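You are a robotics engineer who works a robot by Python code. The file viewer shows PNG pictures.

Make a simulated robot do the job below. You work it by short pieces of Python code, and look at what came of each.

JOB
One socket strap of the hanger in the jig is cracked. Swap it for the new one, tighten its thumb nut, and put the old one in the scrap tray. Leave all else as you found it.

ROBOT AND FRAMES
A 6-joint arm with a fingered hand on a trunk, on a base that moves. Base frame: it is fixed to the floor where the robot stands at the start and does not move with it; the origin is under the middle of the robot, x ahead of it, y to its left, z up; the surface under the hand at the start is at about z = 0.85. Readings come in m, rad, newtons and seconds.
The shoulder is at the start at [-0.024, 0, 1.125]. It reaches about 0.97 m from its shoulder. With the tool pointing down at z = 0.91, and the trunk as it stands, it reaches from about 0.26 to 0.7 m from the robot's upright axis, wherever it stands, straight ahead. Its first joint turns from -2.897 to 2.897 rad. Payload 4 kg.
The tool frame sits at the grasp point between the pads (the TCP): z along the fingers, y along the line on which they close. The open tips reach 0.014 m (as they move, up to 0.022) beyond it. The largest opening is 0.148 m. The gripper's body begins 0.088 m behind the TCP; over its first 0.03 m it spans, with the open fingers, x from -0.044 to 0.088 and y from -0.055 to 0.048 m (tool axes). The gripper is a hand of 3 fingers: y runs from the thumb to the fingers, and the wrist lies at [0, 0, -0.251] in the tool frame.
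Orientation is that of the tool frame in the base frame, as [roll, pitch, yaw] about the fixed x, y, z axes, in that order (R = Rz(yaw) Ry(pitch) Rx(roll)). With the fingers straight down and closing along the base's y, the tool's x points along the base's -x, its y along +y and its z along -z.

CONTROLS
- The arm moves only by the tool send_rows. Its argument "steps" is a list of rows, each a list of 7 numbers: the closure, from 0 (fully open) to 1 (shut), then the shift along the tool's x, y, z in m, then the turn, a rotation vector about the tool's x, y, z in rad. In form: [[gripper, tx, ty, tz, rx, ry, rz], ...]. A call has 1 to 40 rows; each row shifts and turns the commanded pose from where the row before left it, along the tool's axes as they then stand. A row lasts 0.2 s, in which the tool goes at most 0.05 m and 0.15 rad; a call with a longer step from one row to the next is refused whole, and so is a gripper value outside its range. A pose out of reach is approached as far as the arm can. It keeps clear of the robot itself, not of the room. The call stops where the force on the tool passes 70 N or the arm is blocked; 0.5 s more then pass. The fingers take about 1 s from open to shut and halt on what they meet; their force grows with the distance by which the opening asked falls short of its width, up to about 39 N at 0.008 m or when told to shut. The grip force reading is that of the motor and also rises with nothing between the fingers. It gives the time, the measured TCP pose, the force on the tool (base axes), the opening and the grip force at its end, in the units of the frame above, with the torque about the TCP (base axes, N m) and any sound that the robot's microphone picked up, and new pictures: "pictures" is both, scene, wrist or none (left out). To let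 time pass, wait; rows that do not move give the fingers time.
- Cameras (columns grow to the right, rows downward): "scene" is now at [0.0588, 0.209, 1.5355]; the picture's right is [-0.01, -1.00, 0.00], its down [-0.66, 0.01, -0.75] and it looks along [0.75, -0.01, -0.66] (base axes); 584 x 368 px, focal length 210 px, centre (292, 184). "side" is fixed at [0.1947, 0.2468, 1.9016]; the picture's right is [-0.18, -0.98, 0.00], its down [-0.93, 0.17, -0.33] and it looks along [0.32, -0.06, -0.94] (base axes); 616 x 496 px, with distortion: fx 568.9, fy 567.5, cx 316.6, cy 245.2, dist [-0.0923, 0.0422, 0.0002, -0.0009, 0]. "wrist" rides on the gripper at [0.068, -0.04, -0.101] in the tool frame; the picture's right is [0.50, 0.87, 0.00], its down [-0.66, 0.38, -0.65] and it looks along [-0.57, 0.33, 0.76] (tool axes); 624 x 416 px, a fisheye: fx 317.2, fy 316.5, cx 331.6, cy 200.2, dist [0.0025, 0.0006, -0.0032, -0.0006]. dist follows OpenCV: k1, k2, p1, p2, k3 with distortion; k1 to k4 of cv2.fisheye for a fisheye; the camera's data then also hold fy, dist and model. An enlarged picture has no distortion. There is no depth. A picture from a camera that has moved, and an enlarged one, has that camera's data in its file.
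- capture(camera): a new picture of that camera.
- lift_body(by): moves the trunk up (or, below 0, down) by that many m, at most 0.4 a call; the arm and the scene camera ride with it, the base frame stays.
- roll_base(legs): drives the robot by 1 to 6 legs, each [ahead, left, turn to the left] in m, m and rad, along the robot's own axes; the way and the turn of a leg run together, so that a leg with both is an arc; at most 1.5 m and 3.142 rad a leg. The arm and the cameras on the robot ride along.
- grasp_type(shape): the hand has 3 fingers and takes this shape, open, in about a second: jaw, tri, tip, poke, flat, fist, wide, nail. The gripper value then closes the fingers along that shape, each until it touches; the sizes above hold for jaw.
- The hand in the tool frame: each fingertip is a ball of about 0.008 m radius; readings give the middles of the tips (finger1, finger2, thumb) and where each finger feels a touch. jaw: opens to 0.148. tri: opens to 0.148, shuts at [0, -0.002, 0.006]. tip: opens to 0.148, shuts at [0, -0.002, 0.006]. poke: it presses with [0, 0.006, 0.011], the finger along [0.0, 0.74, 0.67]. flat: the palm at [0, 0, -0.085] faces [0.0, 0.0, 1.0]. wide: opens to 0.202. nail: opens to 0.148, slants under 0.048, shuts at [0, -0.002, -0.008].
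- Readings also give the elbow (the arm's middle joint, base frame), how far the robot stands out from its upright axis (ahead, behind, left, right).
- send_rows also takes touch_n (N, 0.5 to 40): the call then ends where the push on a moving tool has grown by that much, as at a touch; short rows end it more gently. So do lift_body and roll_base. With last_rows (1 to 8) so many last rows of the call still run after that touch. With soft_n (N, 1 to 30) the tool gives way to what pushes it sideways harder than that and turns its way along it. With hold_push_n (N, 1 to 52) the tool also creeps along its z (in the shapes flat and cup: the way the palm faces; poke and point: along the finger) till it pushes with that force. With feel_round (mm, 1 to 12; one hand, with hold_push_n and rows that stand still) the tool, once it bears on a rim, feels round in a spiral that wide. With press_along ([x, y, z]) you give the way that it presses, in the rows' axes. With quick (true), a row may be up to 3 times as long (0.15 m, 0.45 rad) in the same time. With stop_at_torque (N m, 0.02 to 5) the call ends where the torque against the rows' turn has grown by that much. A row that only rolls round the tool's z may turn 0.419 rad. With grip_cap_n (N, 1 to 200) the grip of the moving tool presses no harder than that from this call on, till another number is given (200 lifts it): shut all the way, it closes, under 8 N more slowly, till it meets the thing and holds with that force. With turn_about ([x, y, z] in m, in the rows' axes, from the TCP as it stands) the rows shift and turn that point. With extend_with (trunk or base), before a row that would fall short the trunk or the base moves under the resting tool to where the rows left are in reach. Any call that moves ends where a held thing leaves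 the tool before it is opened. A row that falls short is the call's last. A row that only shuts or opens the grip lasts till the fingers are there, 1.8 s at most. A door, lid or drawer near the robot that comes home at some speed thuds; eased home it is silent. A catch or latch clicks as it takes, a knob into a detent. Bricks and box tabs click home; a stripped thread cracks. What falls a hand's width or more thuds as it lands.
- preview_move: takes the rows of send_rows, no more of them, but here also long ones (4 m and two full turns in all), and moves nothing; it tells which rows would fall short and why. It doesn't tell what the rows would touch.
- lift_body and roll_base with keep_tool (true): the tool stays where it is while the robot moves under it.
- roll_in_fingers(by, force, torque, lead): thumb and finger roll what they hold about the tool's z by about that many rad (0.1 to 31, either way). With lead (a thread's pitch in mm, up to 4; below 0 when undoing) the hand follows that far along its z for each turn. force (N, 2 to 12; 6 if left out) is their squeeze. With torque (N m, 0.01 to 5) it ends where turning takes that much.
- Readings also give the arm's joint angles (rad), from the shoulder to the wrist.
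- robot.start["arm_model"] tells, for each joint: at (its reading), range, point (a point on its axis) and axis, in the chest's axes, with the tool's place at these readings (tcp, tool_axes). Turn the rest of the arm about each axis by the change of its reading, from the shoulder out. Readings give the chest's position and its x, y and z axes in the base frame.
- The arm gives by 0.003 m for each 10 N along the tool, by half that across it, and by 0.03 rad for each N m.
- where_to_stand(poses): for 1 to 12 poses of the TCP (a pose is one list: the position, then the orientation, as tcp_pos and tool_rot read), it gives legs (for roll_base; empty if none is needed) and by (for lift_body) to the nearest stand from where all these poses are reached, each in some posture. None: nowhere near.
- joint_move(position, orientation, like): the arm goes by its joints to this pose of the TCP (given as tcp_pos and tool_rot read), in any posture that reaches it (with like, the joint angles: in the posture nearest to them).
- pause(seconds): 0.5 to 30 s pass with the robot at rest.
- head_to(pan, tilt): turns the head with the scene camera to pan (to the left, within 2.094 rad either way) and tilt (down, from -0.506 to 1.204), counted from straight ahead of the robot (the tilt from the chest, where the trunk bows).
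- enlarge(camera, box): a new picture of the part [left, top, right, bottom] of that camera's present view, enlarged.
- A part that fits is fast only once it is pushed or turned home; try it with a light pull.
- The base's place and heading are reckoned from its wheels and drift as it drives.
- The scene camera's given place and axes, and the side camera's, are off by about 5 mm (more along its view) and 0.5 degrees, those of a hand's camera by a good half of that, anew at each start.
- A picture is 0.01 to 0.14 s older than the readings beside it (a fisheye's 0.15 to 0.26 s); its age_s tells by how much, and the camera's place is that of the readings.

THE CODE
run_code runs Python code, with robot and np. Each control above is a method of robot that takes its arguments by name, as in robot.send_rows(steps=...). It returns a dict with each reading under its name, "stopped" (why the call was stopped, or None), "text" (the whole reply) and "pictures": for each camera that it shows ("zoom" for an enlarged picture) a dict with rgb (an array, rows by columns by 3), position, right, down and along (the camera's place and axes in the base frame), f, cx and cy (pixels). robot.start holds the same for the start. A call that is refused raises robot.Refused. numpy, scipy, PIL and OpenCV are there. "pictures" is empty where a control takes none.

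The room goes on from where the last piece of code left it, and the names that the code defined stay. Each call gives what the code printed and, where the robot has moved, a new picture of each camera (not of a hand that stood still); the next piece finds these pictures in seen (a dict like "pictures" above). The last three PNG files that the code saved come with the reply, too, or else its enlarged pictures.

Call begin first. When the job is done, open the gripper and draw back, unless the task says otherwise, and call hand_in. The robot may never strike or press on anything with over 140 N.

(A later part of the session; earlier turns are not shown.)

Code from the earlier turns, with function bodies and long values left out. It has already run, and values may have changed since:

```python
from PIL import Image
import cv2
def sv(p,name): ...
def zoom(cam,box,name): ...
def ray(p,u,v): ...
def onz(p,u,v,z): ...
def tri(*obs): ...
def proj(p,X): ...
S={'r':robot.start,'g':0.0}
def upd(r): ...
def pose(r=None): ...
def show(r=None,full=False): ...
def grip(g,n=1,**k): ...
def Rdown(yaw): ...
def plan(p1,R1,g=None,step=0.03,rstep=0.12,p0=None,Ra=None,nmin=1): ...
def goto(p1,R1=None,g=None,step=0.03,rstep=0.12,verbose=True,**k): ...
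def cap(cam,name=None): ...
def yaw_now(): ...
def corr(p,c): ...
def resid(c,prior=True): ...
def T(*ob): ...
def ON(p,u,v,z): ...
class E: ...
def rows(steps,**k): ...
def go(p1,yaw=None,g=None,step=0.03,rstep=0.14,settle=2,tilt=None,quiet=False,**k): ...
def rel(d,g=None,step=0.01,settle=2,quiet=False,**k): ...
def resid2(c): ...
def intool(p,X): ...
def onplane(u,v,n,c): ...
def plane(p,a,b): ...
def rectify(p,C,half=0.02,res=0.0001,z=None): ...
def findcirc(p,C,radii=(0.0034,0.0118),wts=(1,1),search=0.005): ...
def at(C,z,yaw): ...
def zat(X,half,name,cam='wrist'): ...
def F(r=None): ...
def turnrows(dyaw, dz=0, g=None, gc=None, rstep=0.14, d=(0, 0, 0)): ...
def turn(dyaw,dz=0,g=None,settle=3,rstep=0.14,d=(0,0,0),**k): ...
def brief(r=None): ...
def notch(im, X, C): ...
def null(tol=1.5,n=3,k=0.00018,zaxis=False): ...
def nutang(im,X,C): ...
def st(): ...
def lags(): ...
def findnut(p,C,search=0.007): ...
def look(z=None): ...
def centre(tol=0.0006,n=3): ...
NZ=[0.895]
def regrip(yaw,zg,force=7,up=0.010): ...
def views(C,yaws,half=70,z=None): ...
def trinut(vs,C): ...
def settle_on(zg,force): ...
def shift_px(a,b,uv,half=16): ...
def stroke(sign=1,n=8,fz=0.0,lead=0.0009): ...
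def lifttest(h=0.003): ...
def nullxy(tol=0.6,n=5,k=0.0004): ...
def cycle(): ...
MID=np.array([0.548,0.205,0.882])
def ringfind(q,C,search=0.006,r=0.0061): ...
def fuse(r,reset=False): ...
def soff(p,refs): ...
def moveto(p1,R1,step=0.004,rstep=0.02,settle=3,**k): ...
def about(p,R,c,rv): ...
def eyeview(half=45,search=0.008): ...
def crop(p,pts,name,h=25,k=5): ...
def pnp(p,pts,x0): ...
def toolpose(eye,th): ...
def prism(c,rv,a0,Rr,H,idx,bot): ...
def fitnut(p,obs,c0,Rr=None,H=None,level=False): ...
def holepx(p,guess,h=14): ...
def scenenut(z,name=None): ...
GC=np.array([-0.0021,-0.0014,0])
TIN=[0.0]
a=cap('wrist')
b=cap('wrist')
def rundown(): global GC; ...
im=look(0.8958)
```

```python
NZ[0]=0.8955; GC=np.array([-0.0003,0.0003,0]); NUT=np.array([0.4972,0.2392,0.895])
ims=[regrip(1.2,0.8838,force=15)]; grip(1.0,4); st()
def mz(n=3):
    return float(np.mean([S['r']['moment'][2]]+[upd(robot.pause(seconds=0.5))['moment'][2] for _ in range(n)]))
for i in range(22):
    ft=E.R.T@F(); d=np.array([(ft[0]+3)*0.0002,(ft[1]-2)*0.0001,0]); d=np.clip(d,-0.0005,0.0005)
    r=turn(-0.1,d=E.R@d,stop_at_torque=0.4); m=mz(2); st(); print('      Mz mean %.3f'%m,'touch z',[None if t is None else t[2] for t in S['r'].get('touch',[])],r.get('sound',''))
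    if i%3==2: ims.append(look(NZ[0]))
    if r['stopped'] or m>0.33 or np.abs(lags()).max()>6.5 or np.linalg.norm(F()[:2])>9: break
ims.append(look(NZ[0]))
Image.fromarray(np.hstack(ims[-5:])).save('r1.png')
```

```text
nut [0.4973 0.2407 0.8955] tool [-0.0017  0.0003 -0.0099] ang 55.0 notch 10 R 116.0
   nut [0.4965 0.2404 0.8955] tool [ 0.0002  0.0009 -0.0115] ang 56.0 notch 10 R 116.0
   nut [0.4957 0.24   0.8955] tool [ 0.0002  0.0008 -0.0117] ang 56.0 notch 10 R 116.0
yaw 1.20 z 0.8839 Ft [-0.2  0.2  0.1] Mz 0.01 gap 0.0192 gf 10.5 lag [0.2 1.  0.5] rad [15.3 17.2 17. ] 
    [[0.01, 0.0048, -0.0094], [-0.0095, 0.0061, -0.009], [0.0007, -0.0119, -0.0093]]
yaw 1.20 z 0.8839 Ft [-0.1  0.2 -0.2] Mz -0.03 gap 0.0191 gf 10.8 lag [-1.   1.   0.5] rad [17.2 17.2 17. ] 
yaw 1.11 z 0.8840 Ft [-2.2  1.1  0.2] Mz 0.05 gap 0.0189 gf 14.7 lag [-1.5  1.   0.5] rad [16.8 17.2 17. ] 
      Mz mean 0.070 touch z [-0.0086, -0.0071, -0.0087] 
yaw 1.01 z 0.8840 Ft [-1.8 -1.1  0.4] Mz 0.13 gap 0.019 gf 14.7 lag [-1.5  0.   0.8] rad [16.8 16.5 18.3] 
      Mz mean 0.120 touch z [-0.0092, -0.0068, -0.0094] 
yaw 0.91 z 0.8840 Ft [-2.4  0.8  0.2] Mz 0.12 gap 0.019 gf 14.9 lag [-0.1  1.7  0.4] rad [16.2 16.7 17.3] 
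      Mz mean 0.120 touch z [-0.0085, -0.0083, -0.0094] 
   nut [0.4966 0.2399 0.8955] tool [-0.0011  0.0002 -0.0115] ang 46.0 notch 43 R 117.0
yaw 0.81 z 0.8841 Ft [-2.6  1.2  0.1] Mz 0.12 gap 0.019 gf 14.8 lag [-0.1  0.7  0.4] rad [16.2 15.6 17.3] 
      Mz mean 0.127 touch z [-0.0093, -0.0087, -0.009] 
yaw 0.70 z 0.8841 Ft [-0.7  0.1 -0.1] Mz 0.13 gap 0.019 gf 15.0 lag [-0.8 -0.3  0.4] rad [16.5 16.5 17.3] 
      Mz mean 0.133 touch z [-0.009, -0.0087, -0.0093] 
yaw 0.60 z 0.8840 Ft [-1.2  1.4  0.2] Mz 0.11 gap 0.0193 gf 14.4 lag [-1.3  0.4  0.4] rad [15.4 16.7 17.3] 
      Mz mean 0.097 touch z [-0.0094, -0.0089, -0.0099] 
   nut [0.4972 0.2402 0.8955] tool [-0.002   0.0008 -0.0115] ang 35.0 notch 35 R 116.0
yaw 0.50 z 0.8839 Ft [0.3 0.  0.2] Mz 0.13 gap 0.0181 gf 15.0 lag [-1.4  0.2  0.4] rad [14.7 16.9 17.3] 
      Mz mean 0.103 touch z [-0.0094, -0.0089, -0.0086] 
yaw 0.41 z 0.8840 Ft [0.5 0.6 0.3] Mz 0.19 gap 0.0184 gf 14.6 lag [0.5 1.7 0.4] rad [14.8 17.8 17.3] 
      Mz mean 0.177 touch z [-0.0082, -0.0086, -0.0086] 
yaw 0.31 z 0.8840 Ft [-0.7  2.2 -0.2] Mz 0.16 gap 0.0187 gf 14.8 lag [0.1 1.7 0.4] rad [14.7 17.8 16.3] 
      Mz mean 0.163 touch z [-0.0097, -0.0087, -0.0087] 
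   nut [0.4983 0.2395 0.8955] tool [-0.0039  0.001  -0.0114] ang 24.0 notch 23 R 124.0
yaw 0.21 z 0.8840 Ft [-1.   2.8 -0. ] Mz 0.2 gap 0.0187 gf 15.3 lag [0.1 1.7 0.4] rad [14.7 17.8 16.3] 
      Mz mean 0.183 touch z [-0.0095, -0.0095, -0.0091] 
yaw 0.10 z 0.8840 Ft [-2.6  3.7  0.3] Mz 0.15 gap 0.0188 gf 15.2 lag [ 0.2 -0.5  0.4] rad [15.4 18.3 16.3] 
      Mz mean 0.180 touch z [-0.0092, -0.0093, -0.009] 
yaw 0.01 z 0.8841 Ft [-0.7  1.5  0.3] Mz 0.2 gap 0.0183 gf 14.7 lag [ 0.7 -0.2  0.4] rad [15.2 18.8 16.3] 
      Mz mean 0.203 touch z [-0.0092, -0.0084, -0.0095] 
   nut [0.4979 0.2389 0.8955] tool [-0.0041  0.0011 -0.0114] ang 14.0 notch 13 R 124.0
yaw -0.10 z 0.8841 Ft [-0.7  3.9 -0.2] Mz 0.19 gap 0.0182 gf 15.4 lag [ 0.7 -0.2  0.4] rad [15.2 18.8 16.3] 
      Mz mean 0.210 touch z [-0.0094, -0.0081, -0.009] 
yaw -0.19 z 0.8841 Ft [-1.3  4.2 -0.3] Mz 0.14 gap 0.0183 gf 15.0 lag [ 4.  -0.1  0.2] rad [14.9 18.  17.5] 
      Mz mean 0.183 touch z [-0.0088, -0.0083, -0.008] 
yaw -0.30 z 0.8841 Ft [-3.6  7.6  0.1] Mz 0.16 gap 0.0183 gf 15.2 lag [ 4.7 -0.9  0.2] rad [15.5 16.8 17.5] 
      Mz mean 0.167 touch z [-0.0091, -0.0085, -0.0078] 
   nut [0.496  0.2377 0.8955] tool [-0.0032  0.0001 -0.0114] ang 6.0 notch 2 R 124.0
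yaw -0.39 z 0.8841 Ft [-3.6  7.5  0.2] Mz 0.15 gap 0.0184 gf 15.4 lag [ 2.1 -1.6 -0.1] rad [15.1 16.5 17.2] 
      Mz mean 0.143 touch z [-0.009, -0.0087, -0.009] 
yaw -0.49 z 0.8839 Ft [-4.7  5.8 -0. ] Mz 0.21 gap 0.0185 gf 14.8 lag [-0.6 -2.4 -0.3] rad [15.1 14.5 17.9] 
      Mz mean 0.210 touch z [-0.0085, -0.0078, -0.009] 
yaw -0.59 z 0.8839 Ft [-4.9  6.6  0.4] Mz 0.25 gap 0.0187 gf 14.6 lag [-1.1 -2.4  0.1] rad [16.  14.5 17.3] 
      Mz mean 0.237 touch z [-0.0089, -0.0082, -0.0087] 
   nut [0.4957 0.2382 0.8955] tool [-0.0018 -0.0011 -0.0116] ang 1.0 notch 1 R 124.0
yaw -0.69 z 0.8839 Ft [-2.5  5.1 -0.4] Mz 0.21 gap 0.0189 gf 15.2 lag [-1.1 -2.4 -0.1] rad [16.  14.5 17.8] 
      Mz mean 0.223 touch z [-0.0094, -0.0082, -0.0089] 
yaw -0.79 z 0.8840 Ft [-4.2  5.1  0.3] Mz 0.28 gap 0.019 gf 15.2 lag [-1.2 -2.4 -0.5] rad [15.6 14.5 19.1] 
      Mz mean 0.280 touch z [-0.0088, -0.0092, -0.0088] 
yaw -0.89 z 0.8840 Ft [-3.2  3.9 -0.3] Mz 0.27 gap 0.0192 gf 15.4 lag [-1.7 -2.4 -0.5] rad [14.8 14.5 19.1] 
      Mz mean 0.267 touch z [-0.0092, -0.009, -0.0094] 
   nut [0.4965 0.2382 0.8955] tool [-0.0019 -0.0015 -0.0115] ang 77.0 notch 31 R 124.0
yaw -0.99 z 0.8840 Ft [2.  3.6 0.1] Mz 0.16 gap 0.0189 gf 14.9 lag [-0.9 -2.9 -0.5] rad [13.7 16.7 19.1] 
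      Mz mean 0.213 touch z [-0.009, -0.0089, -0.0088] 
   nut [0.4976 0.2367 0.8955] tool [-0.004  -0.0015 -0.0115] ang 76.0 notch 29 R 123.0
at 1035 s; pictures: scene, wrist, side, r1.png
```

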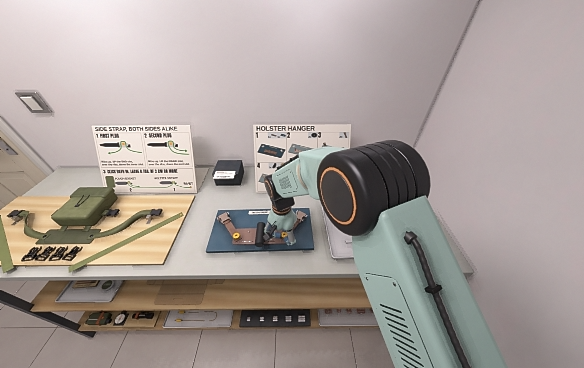

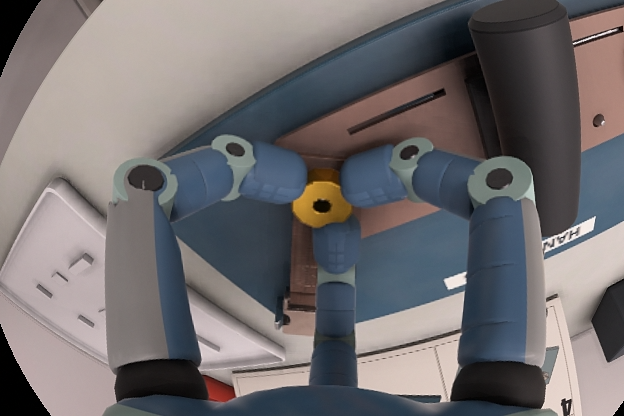

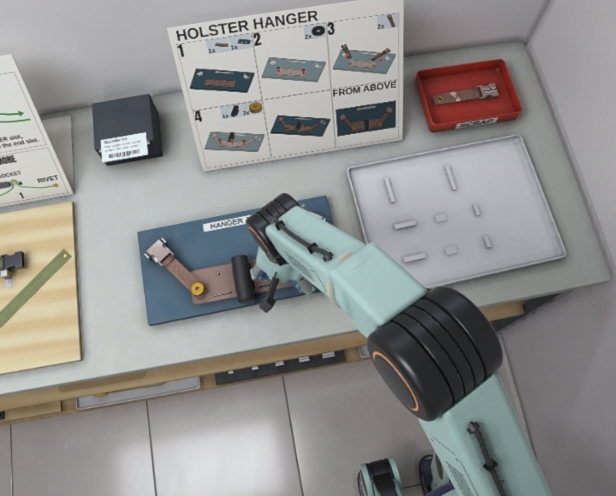

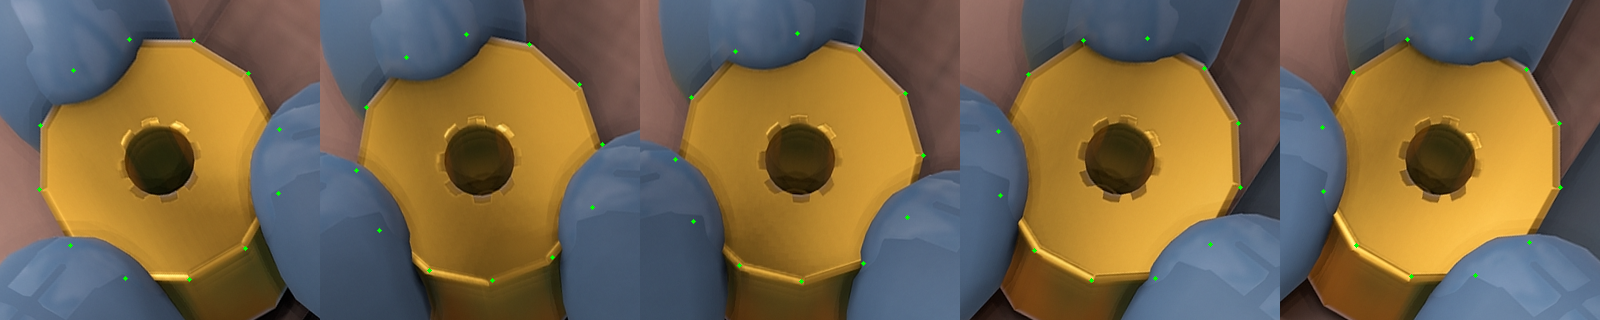

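```python
NZ[0]=0.8952; GC=np.array([-0.0003,0.0003,0])
ims=[regrip(-0.3,0.8834,force=20)]; a0=S['ang']; grip(1.0,5); st(); print(S['r'].get('touch'))
for i in range(10):
    ft=E.R.T@F(); d=np.array([(ft[0]+5)*0.0003,(ft[1]-2)*0.0001,0]); d=np.clip(d,-0.0008,0.0008)
    r=turn(-0.12,d=E.R@d,settle=2,stop_at_torque=0.45); m=mz(1); st(); print('      Mz mean %.3f'%m,'touch z',[None if t is None else t[2] for t in S['r'].get('touch',[])],r.get('sound',''))
    if i%2==1: ims.append(look(NZ[0]))
    if r['stopped'] or m>0.37 or np.abs(lags()).max()>6.5 or np.linalg.norm(F()[:2])>10 or (a0-S['ang'])%90 in range(28,60): break
ims.append(look(NZ[0]))
Image.fromarray(np.hstack(ims[-5:])).save('r1.png')
```

```text
nut [0.4992 0.2394 0.8952] tool [-0.0027  0.0014 -0.0097] ang 77.0 notch 30 R 123.0
   nut [0.4987 0.2384 0.8952] tool [-0.0005 -0.0006 -0.0118] ang 77.0 notch 30 R 122.0
   nut [0.4987 0.2392 0.8952] tool [-0.0003  0.0011 -0.0117] ang 77.0 notch 30 R 122.0
yaw -0.31 z 0.8833 Ft [-0.   0.6  0. ] Mz -0.05 gap 0.0184 gf 19.5 lag [-0.2  0.5 -0.4] rad [15.7 15.8 16.8] 
    [[0.0094, 0.0063, -0.0091], [-0.0101, 0.006, -0.0091], [-0.0016, -0.0121, -0.0093]]
yaw -0.31 z 0.8833 Ft [ 0.1  0.5 -0.1] Mz 0.0 gap 0.0184 gf 20.3 lag [-0.2  0.5 -0.2] rad [15.7 15.8 17.1] 
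[[0.0103, 0.0061, -0.0096], [-0.0099, 0.0062, -0.0091], [-0.0012, -0.012, -0.0102]]
yaw -0.42 z 0.8833 Ft [ 0.8 -0.1 -0.2] Mz 0.05 gap 0.0184 gf 20.1 lag [-2.2 -1.   0.4] rad [16.6 15.2 16.2] 
      Mz mean 0.055 touch z [-0.0096, -0.0085, -0.0101] 
yaw -0.54 z 0.8833 Ft [ 0.6 -0.1 -0.1] Mz 0.17 gap 0.0185 gf 19.9 lag [-2.2 -2.2  0.4] rad [16.6 15.9 16.2] 
      Mz mean 0.160 touch z [-0.0088, -0.009, -0.0099] 
   nut [0.4988 0.2392 0.8952] tool [-0.0022  0.0013 -0.0119] ang 77.0 notch 29 R 124.0
yaw -0.66 z 0.8833 Ft [-2.7  3.9  0.2] Mz 0.19 gap 0.0178 gf 19.7 lag [ 3.9 -2.4 -0.2] rad [14.1 15.2 17. ] 
      Mz mean 0.185 touch z [-0.0083, -0.0089, -0.0101] 
yaw -0.78 z 0.8832 Ft [-4.1  4.5  0.2] Mz 0.23 gap 0.0184 gf 20.2 lag [ 1.9 -2.4  0.2] rad [14.9 15.2 18.3] 
      Mz mean 0.245 touch z [-0.0091, -0.0089, -0.0091] 
   nut [0.4952 0.238  0.8952] tool [-0.0012 -0.0016 -0.012 ] ang 75.0 notch 29 R 124.0
yaw -0.90 z 0.8832 Ft [-5.2  6.1  0.2] Mz 0.23 gap 0.0186 gf 20.1 lag [ 0.5 -2.4 -0.9] rad [15.1 15.2 18.8] 
      Mz mean 0.245 touch z [-0.0086, -0.0093, -0.0083] 
yaw -1.02 z 0.8833 Ft [-5.   6.4 -0.2] Mz 0.27 gap 0.0187 gf 19.9 lag [-0.5 -1.4 -0.9] rad [14.5 15.2 18.8] 
      Mz mean 0.265 touch z [-0.0089, -0.0088, -0.0086] 
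   nut [0.4951 0.2387 0.8952] tool [-0.0011 -0.0022 -0.0119] ang 65.0 notch 19 R 124.0
yaw -1.13 z 0.8833 Ft [-5.9  5.7 -0.1] Mz 0.31 gap 0.0185 gf 19.6 lag [-0.5 -1.4 -0.9] rad [14.5 15.2 18.8] 
      Mz mean 0.330 touch z [-0.0095, -0.0083, -0.0094] 
yaw -1.26 z 0.8833 Ft [-6.5  6.1  0.1] Mz 0.31 gap 0.0187 gf 19.5 lag [-1.9 -1.9 -0.9] rad [14.4 14.6 18.8] 
      Mz mean 0.305 touch z [-0.0092, -0.0088, -0.0091] 
   nut [0.4957 0.2394 0.8952] tool [-0.0005 -0.0023 -0.0119] ang 56.0 notch 12 R 124.0
yaw -1.38 z 0.8834 Ft [-6.4  1.5 -0.3] Mz 0.21 gap 0.018 gf 20.0 lag [-2.8  5.1  0.1] rad [17.2 13.3 16.8] 
      Mz mean 0.210 touch z [-0.0087, -0.0092, -0.0082] 
yaw -1.50 z 0.8835 Ft [-6.5  1.  -0.4] Mz 0.18 gap 0.0182 gf 19.8 lag [-4.8  3.5  0.1] rad [17.9 13.5 16.8] 
      Mz mean 0.195 touch z [-0.009, -0.0099, -0.0082] 
   nut [0.4981 0.2405 0.8952] tool [ 0.001  -0.     -0.0117] ang 57.0 notch 11 R 124.0
   nut [0.4981 0.2405 0.8952] tool [ 0.001  -0.     -0.0117] ang 57.0 notch 11 R 124.0
at 1062 s; pictures: scene, wrist, side, r1.png
```

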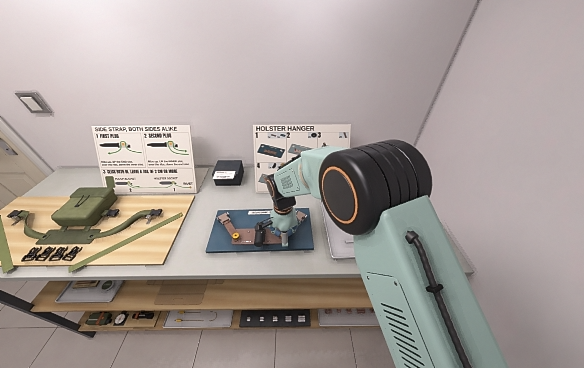

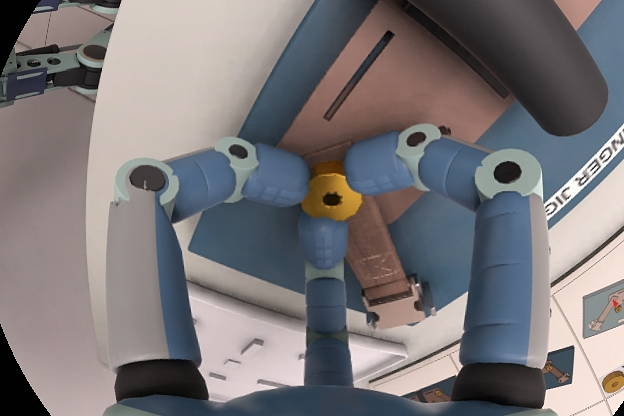

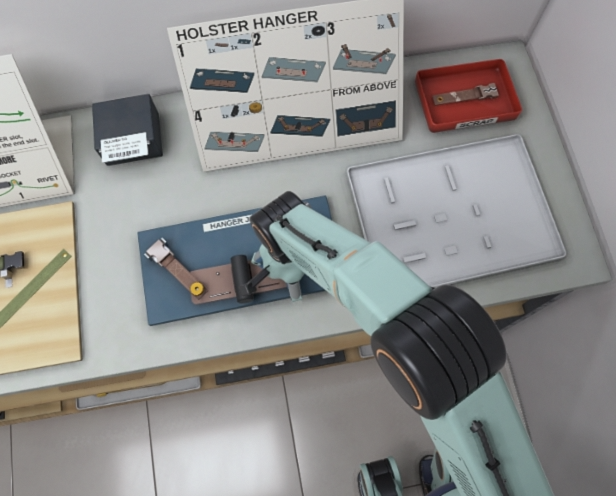

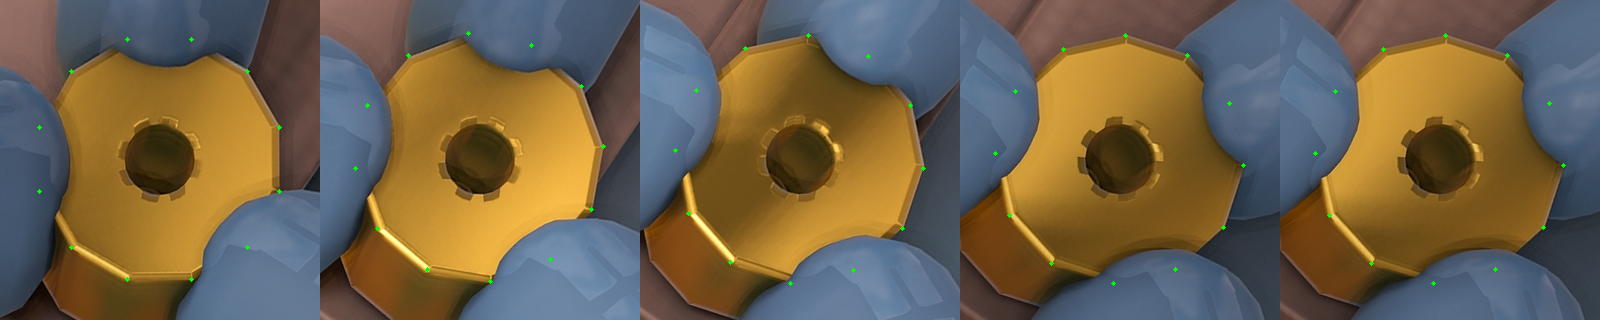

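```python
ims=[regrip(-0.65,0.8833,force=22)]; a0=S['ang']; grip(1.0,5); st(); print(S['r'].get('touch'))
for i in range(8):
    ft=E.R.T@F(); d=np.array([(ft[0]+6)*0.0003,(ft[1]-3)*0.0001,0]); d=np.clip(d,-0.001,0.001)
    r=turn(-0.11,d=E.R@d,settle=2,stop_at_torque=0.45); m=mz(1); st(); print('      Mz mean %.3f'%m,r.get('sound',''))
    if i>=3: ims.append(look(NZ[0]))
    if r['stopped'] or m>0.39 or np.abs(lags()).max()>6.5 or np.linalg.norm(F()[:2])>10.5 or (a0-S['ang'])%90 in range(15,60): break
grip(0.755,3); st(); ims.append(look(NZ[0])); print(a0,S['ang'])
Image.fromarray(np.hstack(ims[-5:])).save('r1.png')
```

```text
nut [0.4975 0.2394 0.8952] tool [-0.001   0.0009 -0.0097] ang 58.0 notch 11 R 122.0
   nut [0.4986 0.2395 0.8952] tool [-0.0014  0.0011 -0.0118] ang 58.0 notch 11 R 123.0
   nut [0.4979 0.2395 0.8952] tool [ 0.0001 -0.0001 -0.0118] ang 58.0 notch 11 R 123.0
yaw -0.65 z 0.8833 Ft [ 0.1 -0.   0.1] Mz 0.0 gap 0.0203 gf 15.1 lag [-1.4  0.8 -0.1] rad [17.3 15.6 17.6] 
    [[0.0096, 0.0061, -0.0086], [-0.0094, 0.0057, -0.0093], [-0.0013, -0.0129, -0.0087]]
yaw -0.65 z 0.8833 Ft [-0.2 -0.3 -0. ] Mz -0.02 gap 0.0203 gf 15.3 lag [-1.4  0.8 -0.1] rad [17.3 15.6 17.6] 
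[[0.0097, 0.0061, -0.0095], [-0.0093, 0.0041, -0.0096], [-0.0009, -0.0117, -0.0091]]
yaw -0.76 z 0.8833 Ft [ 0.3 -0.4 -0.2] Mz 0.07 gap 0.0197 gf 21.5 lag [-1.4  0.   0.1] rad [16.4 14.1 17.3] 
      Mz mean 0.080 
yaw -0.87 z 0.8831 Ft [-2.6  1.3 -0.1] Mz 0.11 gap 0.0192 gf 22.2 lag [-0.4 -2.   0.1] rad [15.8 16.5 17.3] 
      Mz mean 0.125 
yaw -0.98 z 0.8831 Ft [-5.3  3.7  0.1] Mz 0.18 gap 0.0189 gf 21.8 lag [ 2.9 -1.9  0.1] rad [13.7 14.6 17.3] 
      Mz mean 0.175 
yaw -1.09 z 0.8831 Ft [-4.   5.2 -0.3] Mz 0.21 gap 0.0189 gf 21.7 lag [ 1.8 -1.9 -0.1] rad [14.8 14.6 17.9] 
      Mz mean 0.210 
   nut [0.4956 0.2392 0.8952] tool [-0.0021 -0.0009 -0.0121] ang 56.0 notch 10 R 124.0
yaw -1.19 z 0.8831 Ft [-5.7  4.  -0.2] Mz 0.34 gap 0.019 gf 22.1 lag [-0.2 -3.4  0. ] rad [14.4 14.5 18.3] 
      Mz mean 0.345 
   nut [0.4953 0.2397 0.8952] tool [-0.002  -0.0011 -0.0121] ang 55.0 notch 11 R 124.0
yaw -1.30 z 0.8831 Ft [-5.2  7.3  0. ] Mz 0.39 gap 0.0191 gf 21.8 lag [-0.7 -2.1  0. ] rad [15.3 15.3 18.3] 
      Mz mean 0.390 
   nut [0.4952 0.2397 0.8952] tool [-0.0019 -0.0013 -0.0121] ang 50.0 notch 4 R 124.0
yaw -1.41 z 0.8829 Ft [-6.7  5.1 -0.4] Mz 0.42 gap 0.0194 gf 22.1 lag [-0.7 -2.1  0.4] rad [15.3 15.3 18.7] 
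      Mz mean 0.410 
   nut [0.4951 0.2397 0.8952] tool [-0.0019 -0.0018 -0.0123] ang 45.0 notch 45 R 124.0
yaw -1.39 z 0.8829 Ft [ 0.   0.2 -0. ] Mz 0.01 gap 0.0368 gf 0.0 lag [ 0.2  0.3 -0.1] rad [26.  26.4 25.7] 
   nut [0.4948 0.2404 0.8952] tool [-0.001  -0.0023 -0.0123] ang 46.0 notch 0 R 124.0
58.0 46.0
at 1086 s; pictures: scene, wrist, side, r1.png
```

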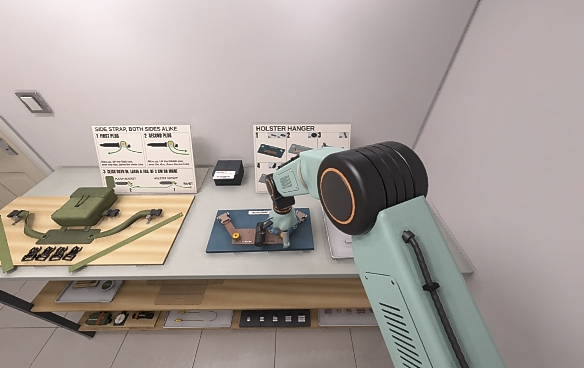

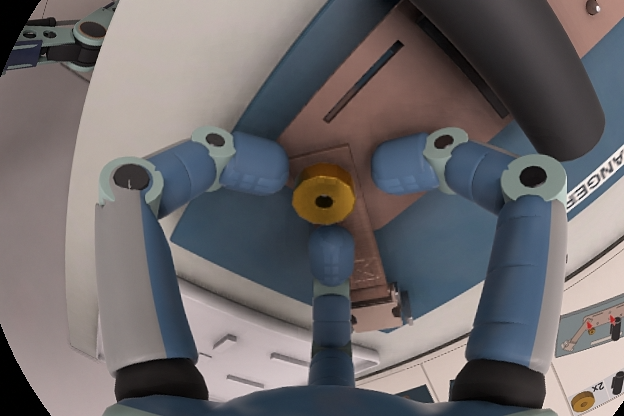

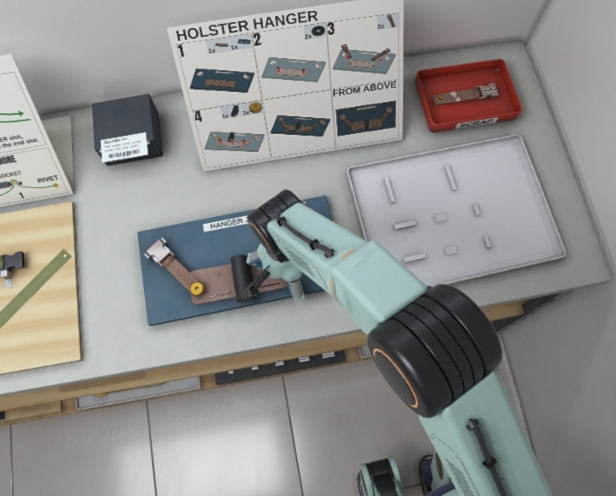

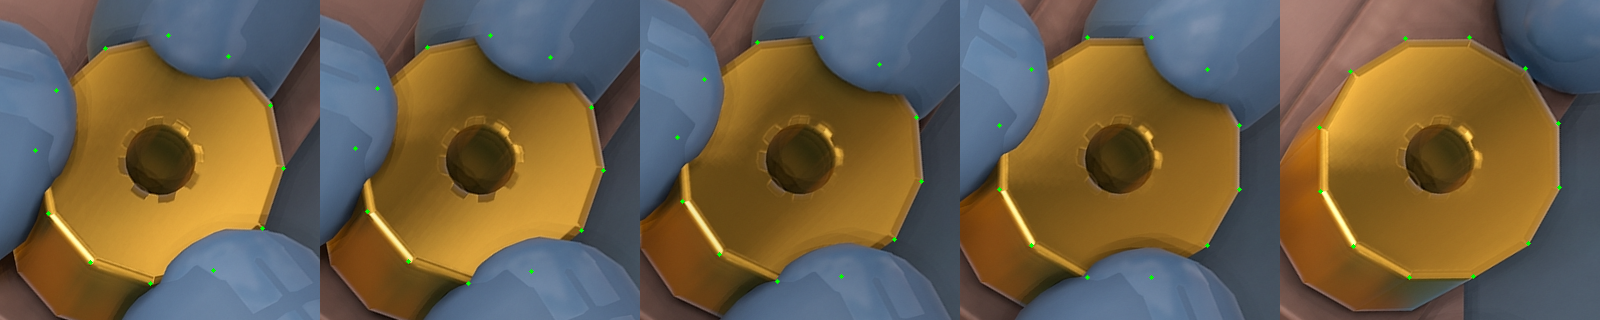

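```python
rel([0,0,0.02],step=0.003,quiet=True); rel([0,0,0.05],quiet=True); fuse(S['r'],True); S['yaw']=yaw_now()
V=[]
for i,y in enumerate([-2.7,-0.59,1.5]):
    go([MID[0]-0.01,MID[1]+0.01,0.96],y,g=0.0,quiet=True); V.append(zat(MID,135,None))
vs=[]
for y in [1.5,-0.59,-2.7]:
    go([0.497,0.239,0.96],y,quiet=True); vs.append(zat(NUT,60,None))
X,ims=trinut(vs,np.array([0.497,0.239,0.895]))
Image.fromarray(np.hstack([q['rgb'] for q in V])).save('f1.png')
go([0.47,0.13,0.96],0.35,quiet=True); go([0.47,0.13,0.935],0.35,quiet=True)
a_=zat([0.505,0.232,0.885],45,None); b_=zat([0.58,0.182,0.88],50,None)
Image.fromarray(np.hstack([a_['rgb'],b_['rgb']])).save('f2.png')
```

```text
[0.4968 0.2405 0.895 ] 46.0 116.0
[0.496 0.24  0.895] 47.0 116.0
[0.496  0.2399 0.895 ] 46.0 121.0
nut 3D [0.4963 0.2402 0.8952] [0.0005, 0.0003, 0.0003]
at 1113 s; pictures: scene, wrist, side, f1.png, f2.png
```

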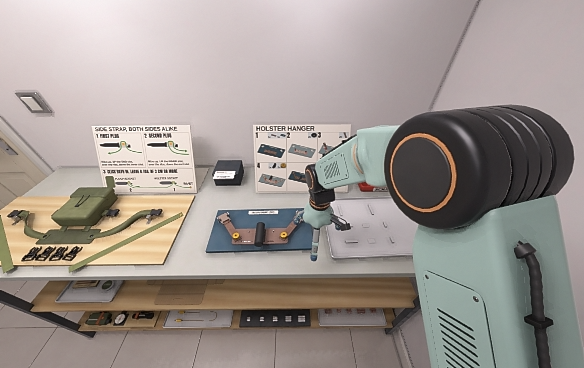

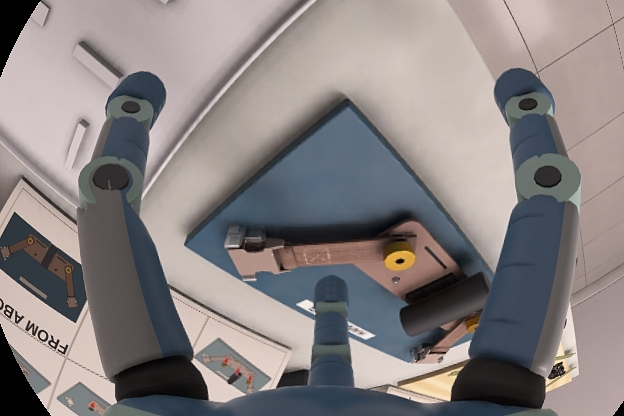

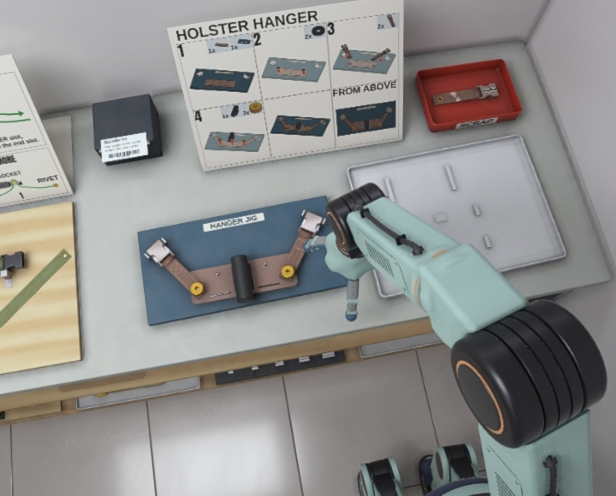

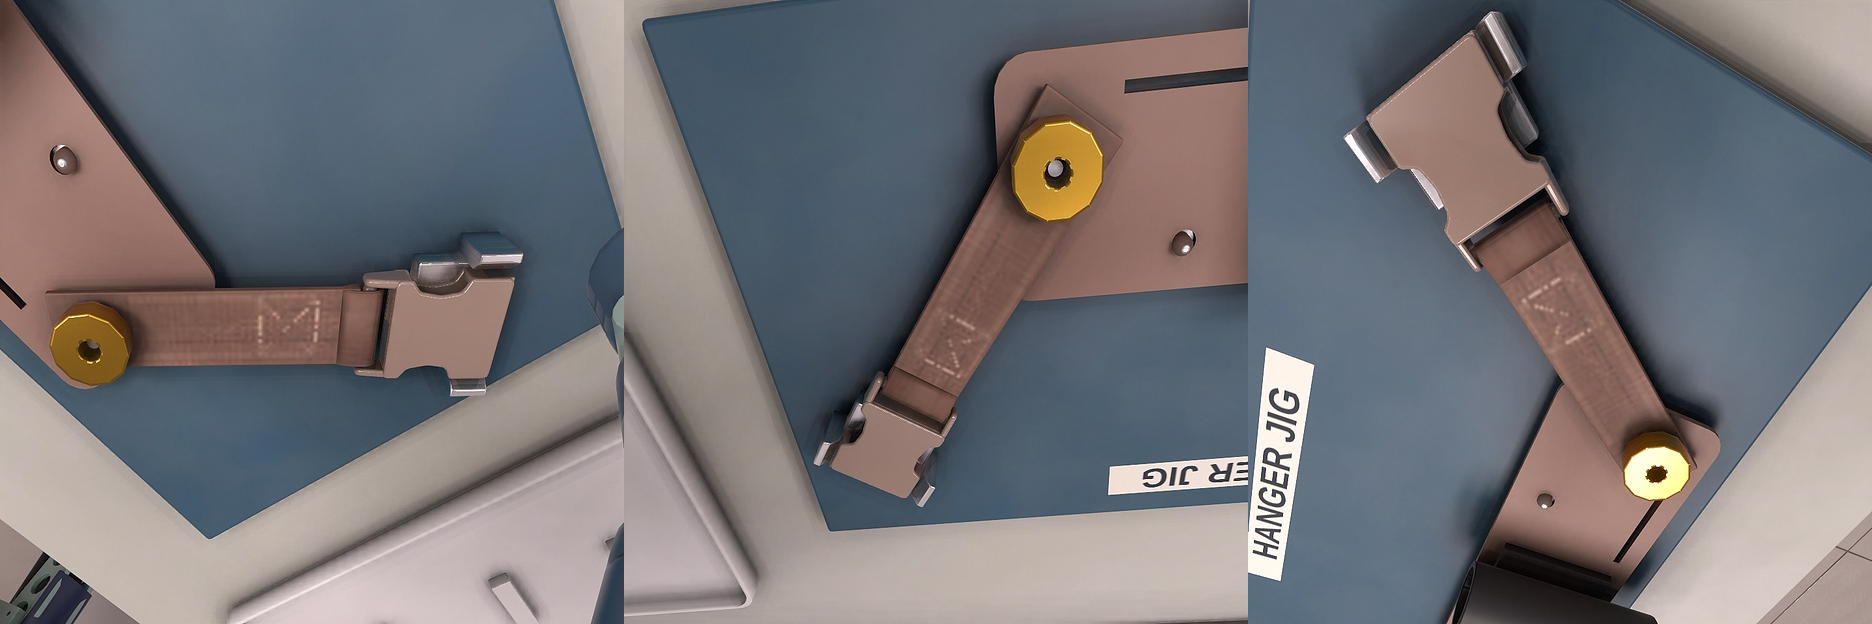

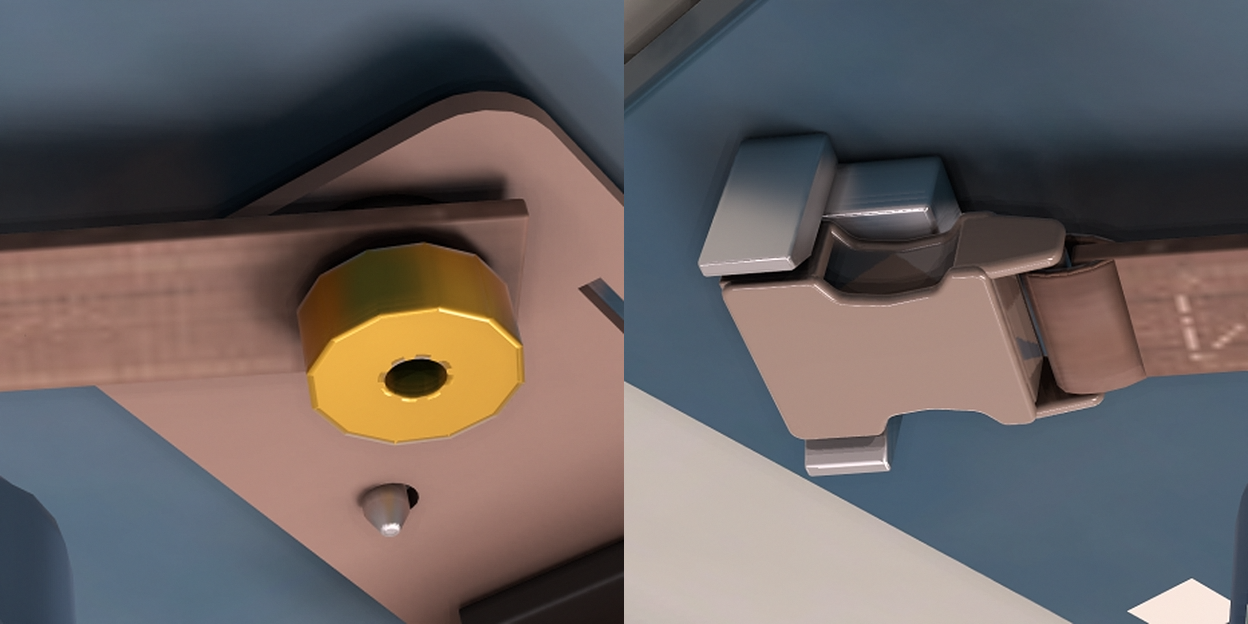

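```python
rel([0,0,0.07],quiet=True)
go([0.41,-0.058,1.04],0.0,g=0.0)
upd(robot.grasp_type(shape='jaw')); upd(robot.pause(seconds=3))
zf_=zoom('side',[120,180,350,330],'fin1.png'); zoom('side',[400,45,540,145],'fin2.png')
sd=cap('side'); s0=robot.start['pictures']['side']
Image.fromarray(np.hstack([s0['rgb'],sd['rgb']])).save('fin3.png')
print('jig corner shifts',onz(sd,148,325,0.868)-onz(s0,137,322,0.868),onz(sd,326,196,0.868)-onz(s0,318,197,0.868))
```

```text
t 1117.2 stop None pos [0.4111, -0.0579, 1.042] rot [3.138, -0.003, -3.139] F [1.0, -0.1, -0.1] M [0.01, 0.0, 0.0] gap 0.1475 gf 0.1
   est [ 0.4103 -0.0584  1.0412]
fin1.png {'position': array([0.1947, 0.2468, 1.9016]), 'right': array([-0.1823, -0.9832,  0.    ]), 'down': array([-0.9287,  0.1722, -0.3284]), 'along': array([ 0.3229, -0.0599, -0.9445]), 'f': 1507.9, 'cx': 527.1, 'cy': 223.8, 'age_s': 0.096} (500, 616, 3)
fin2.png {'position': array([0.1947, 0.2468, 1.9016]), 'right': array([-0.1823, -0.9832,  0.    ]), 'down': array([-0.9287,  0.1722, -0.3284]), 'along': array([ 0.3229, -0.0599, -0.9445]), 'f': 2413.1, 'cx': -356.0, 'cy': 900.5, 'age_s': 0.096} (500, 616, 3)
jig corner shifts [-0.0093 -0.0198  0.    ] [-0.0008 -0.016   0.    ]
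at 1121 s; pictures: scene, wrist, side, fin1.png, fin2.png, fin3.png
```

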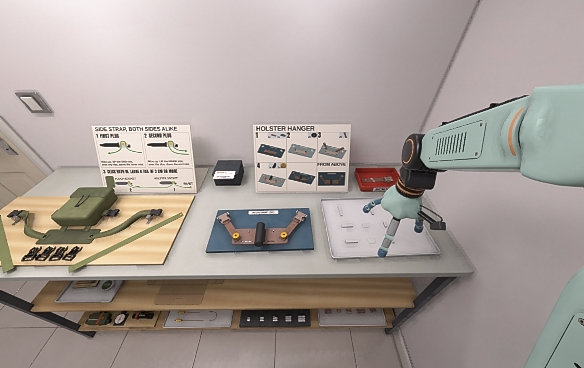

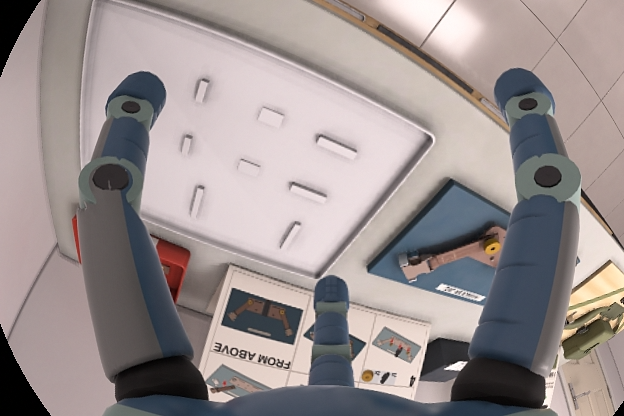

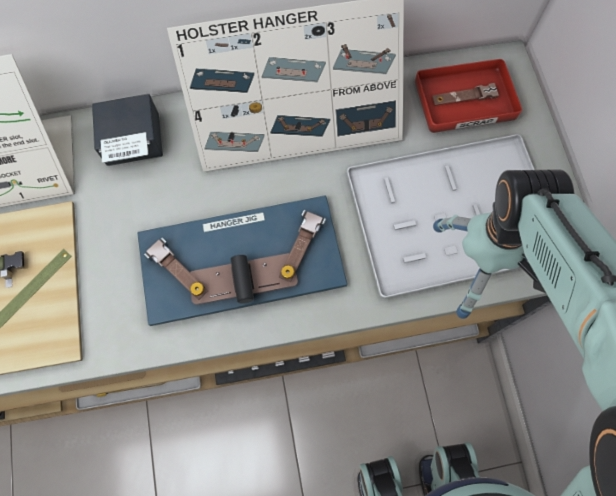

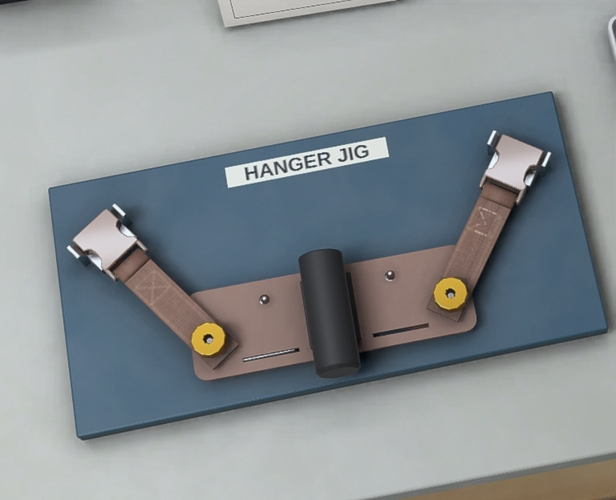

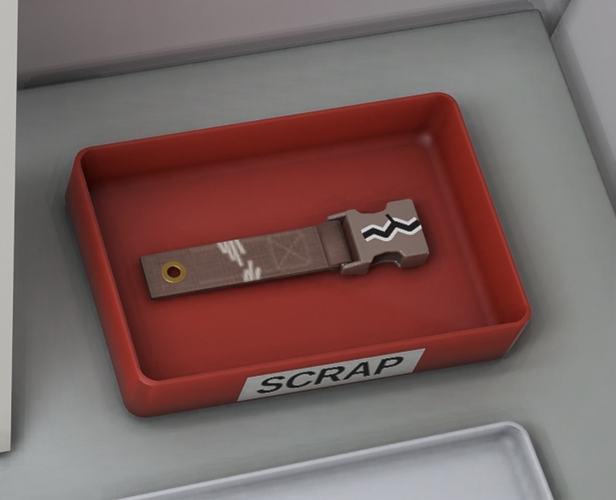

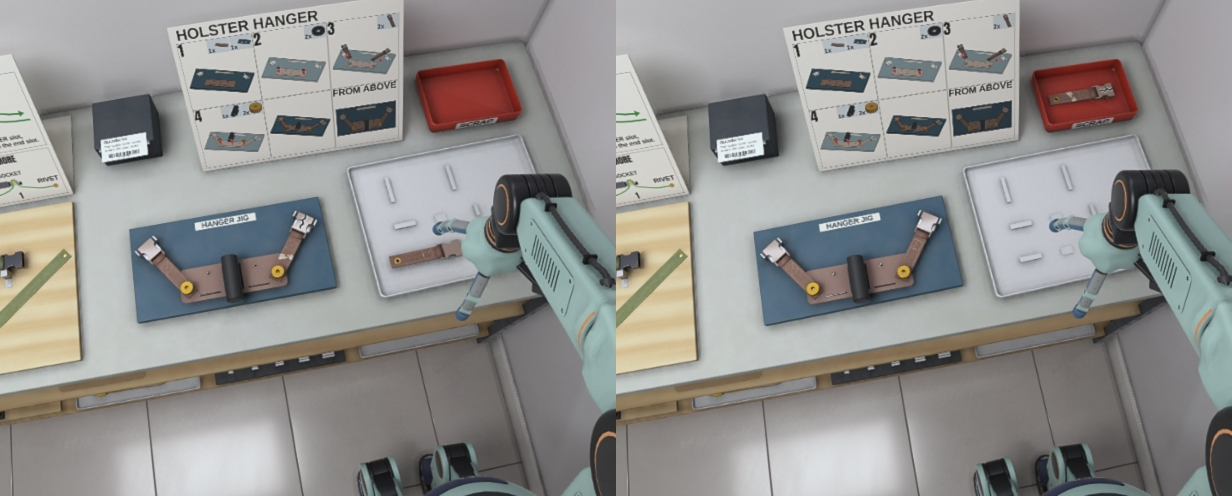

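Request:
hand_in()

```text
Handed in.
```

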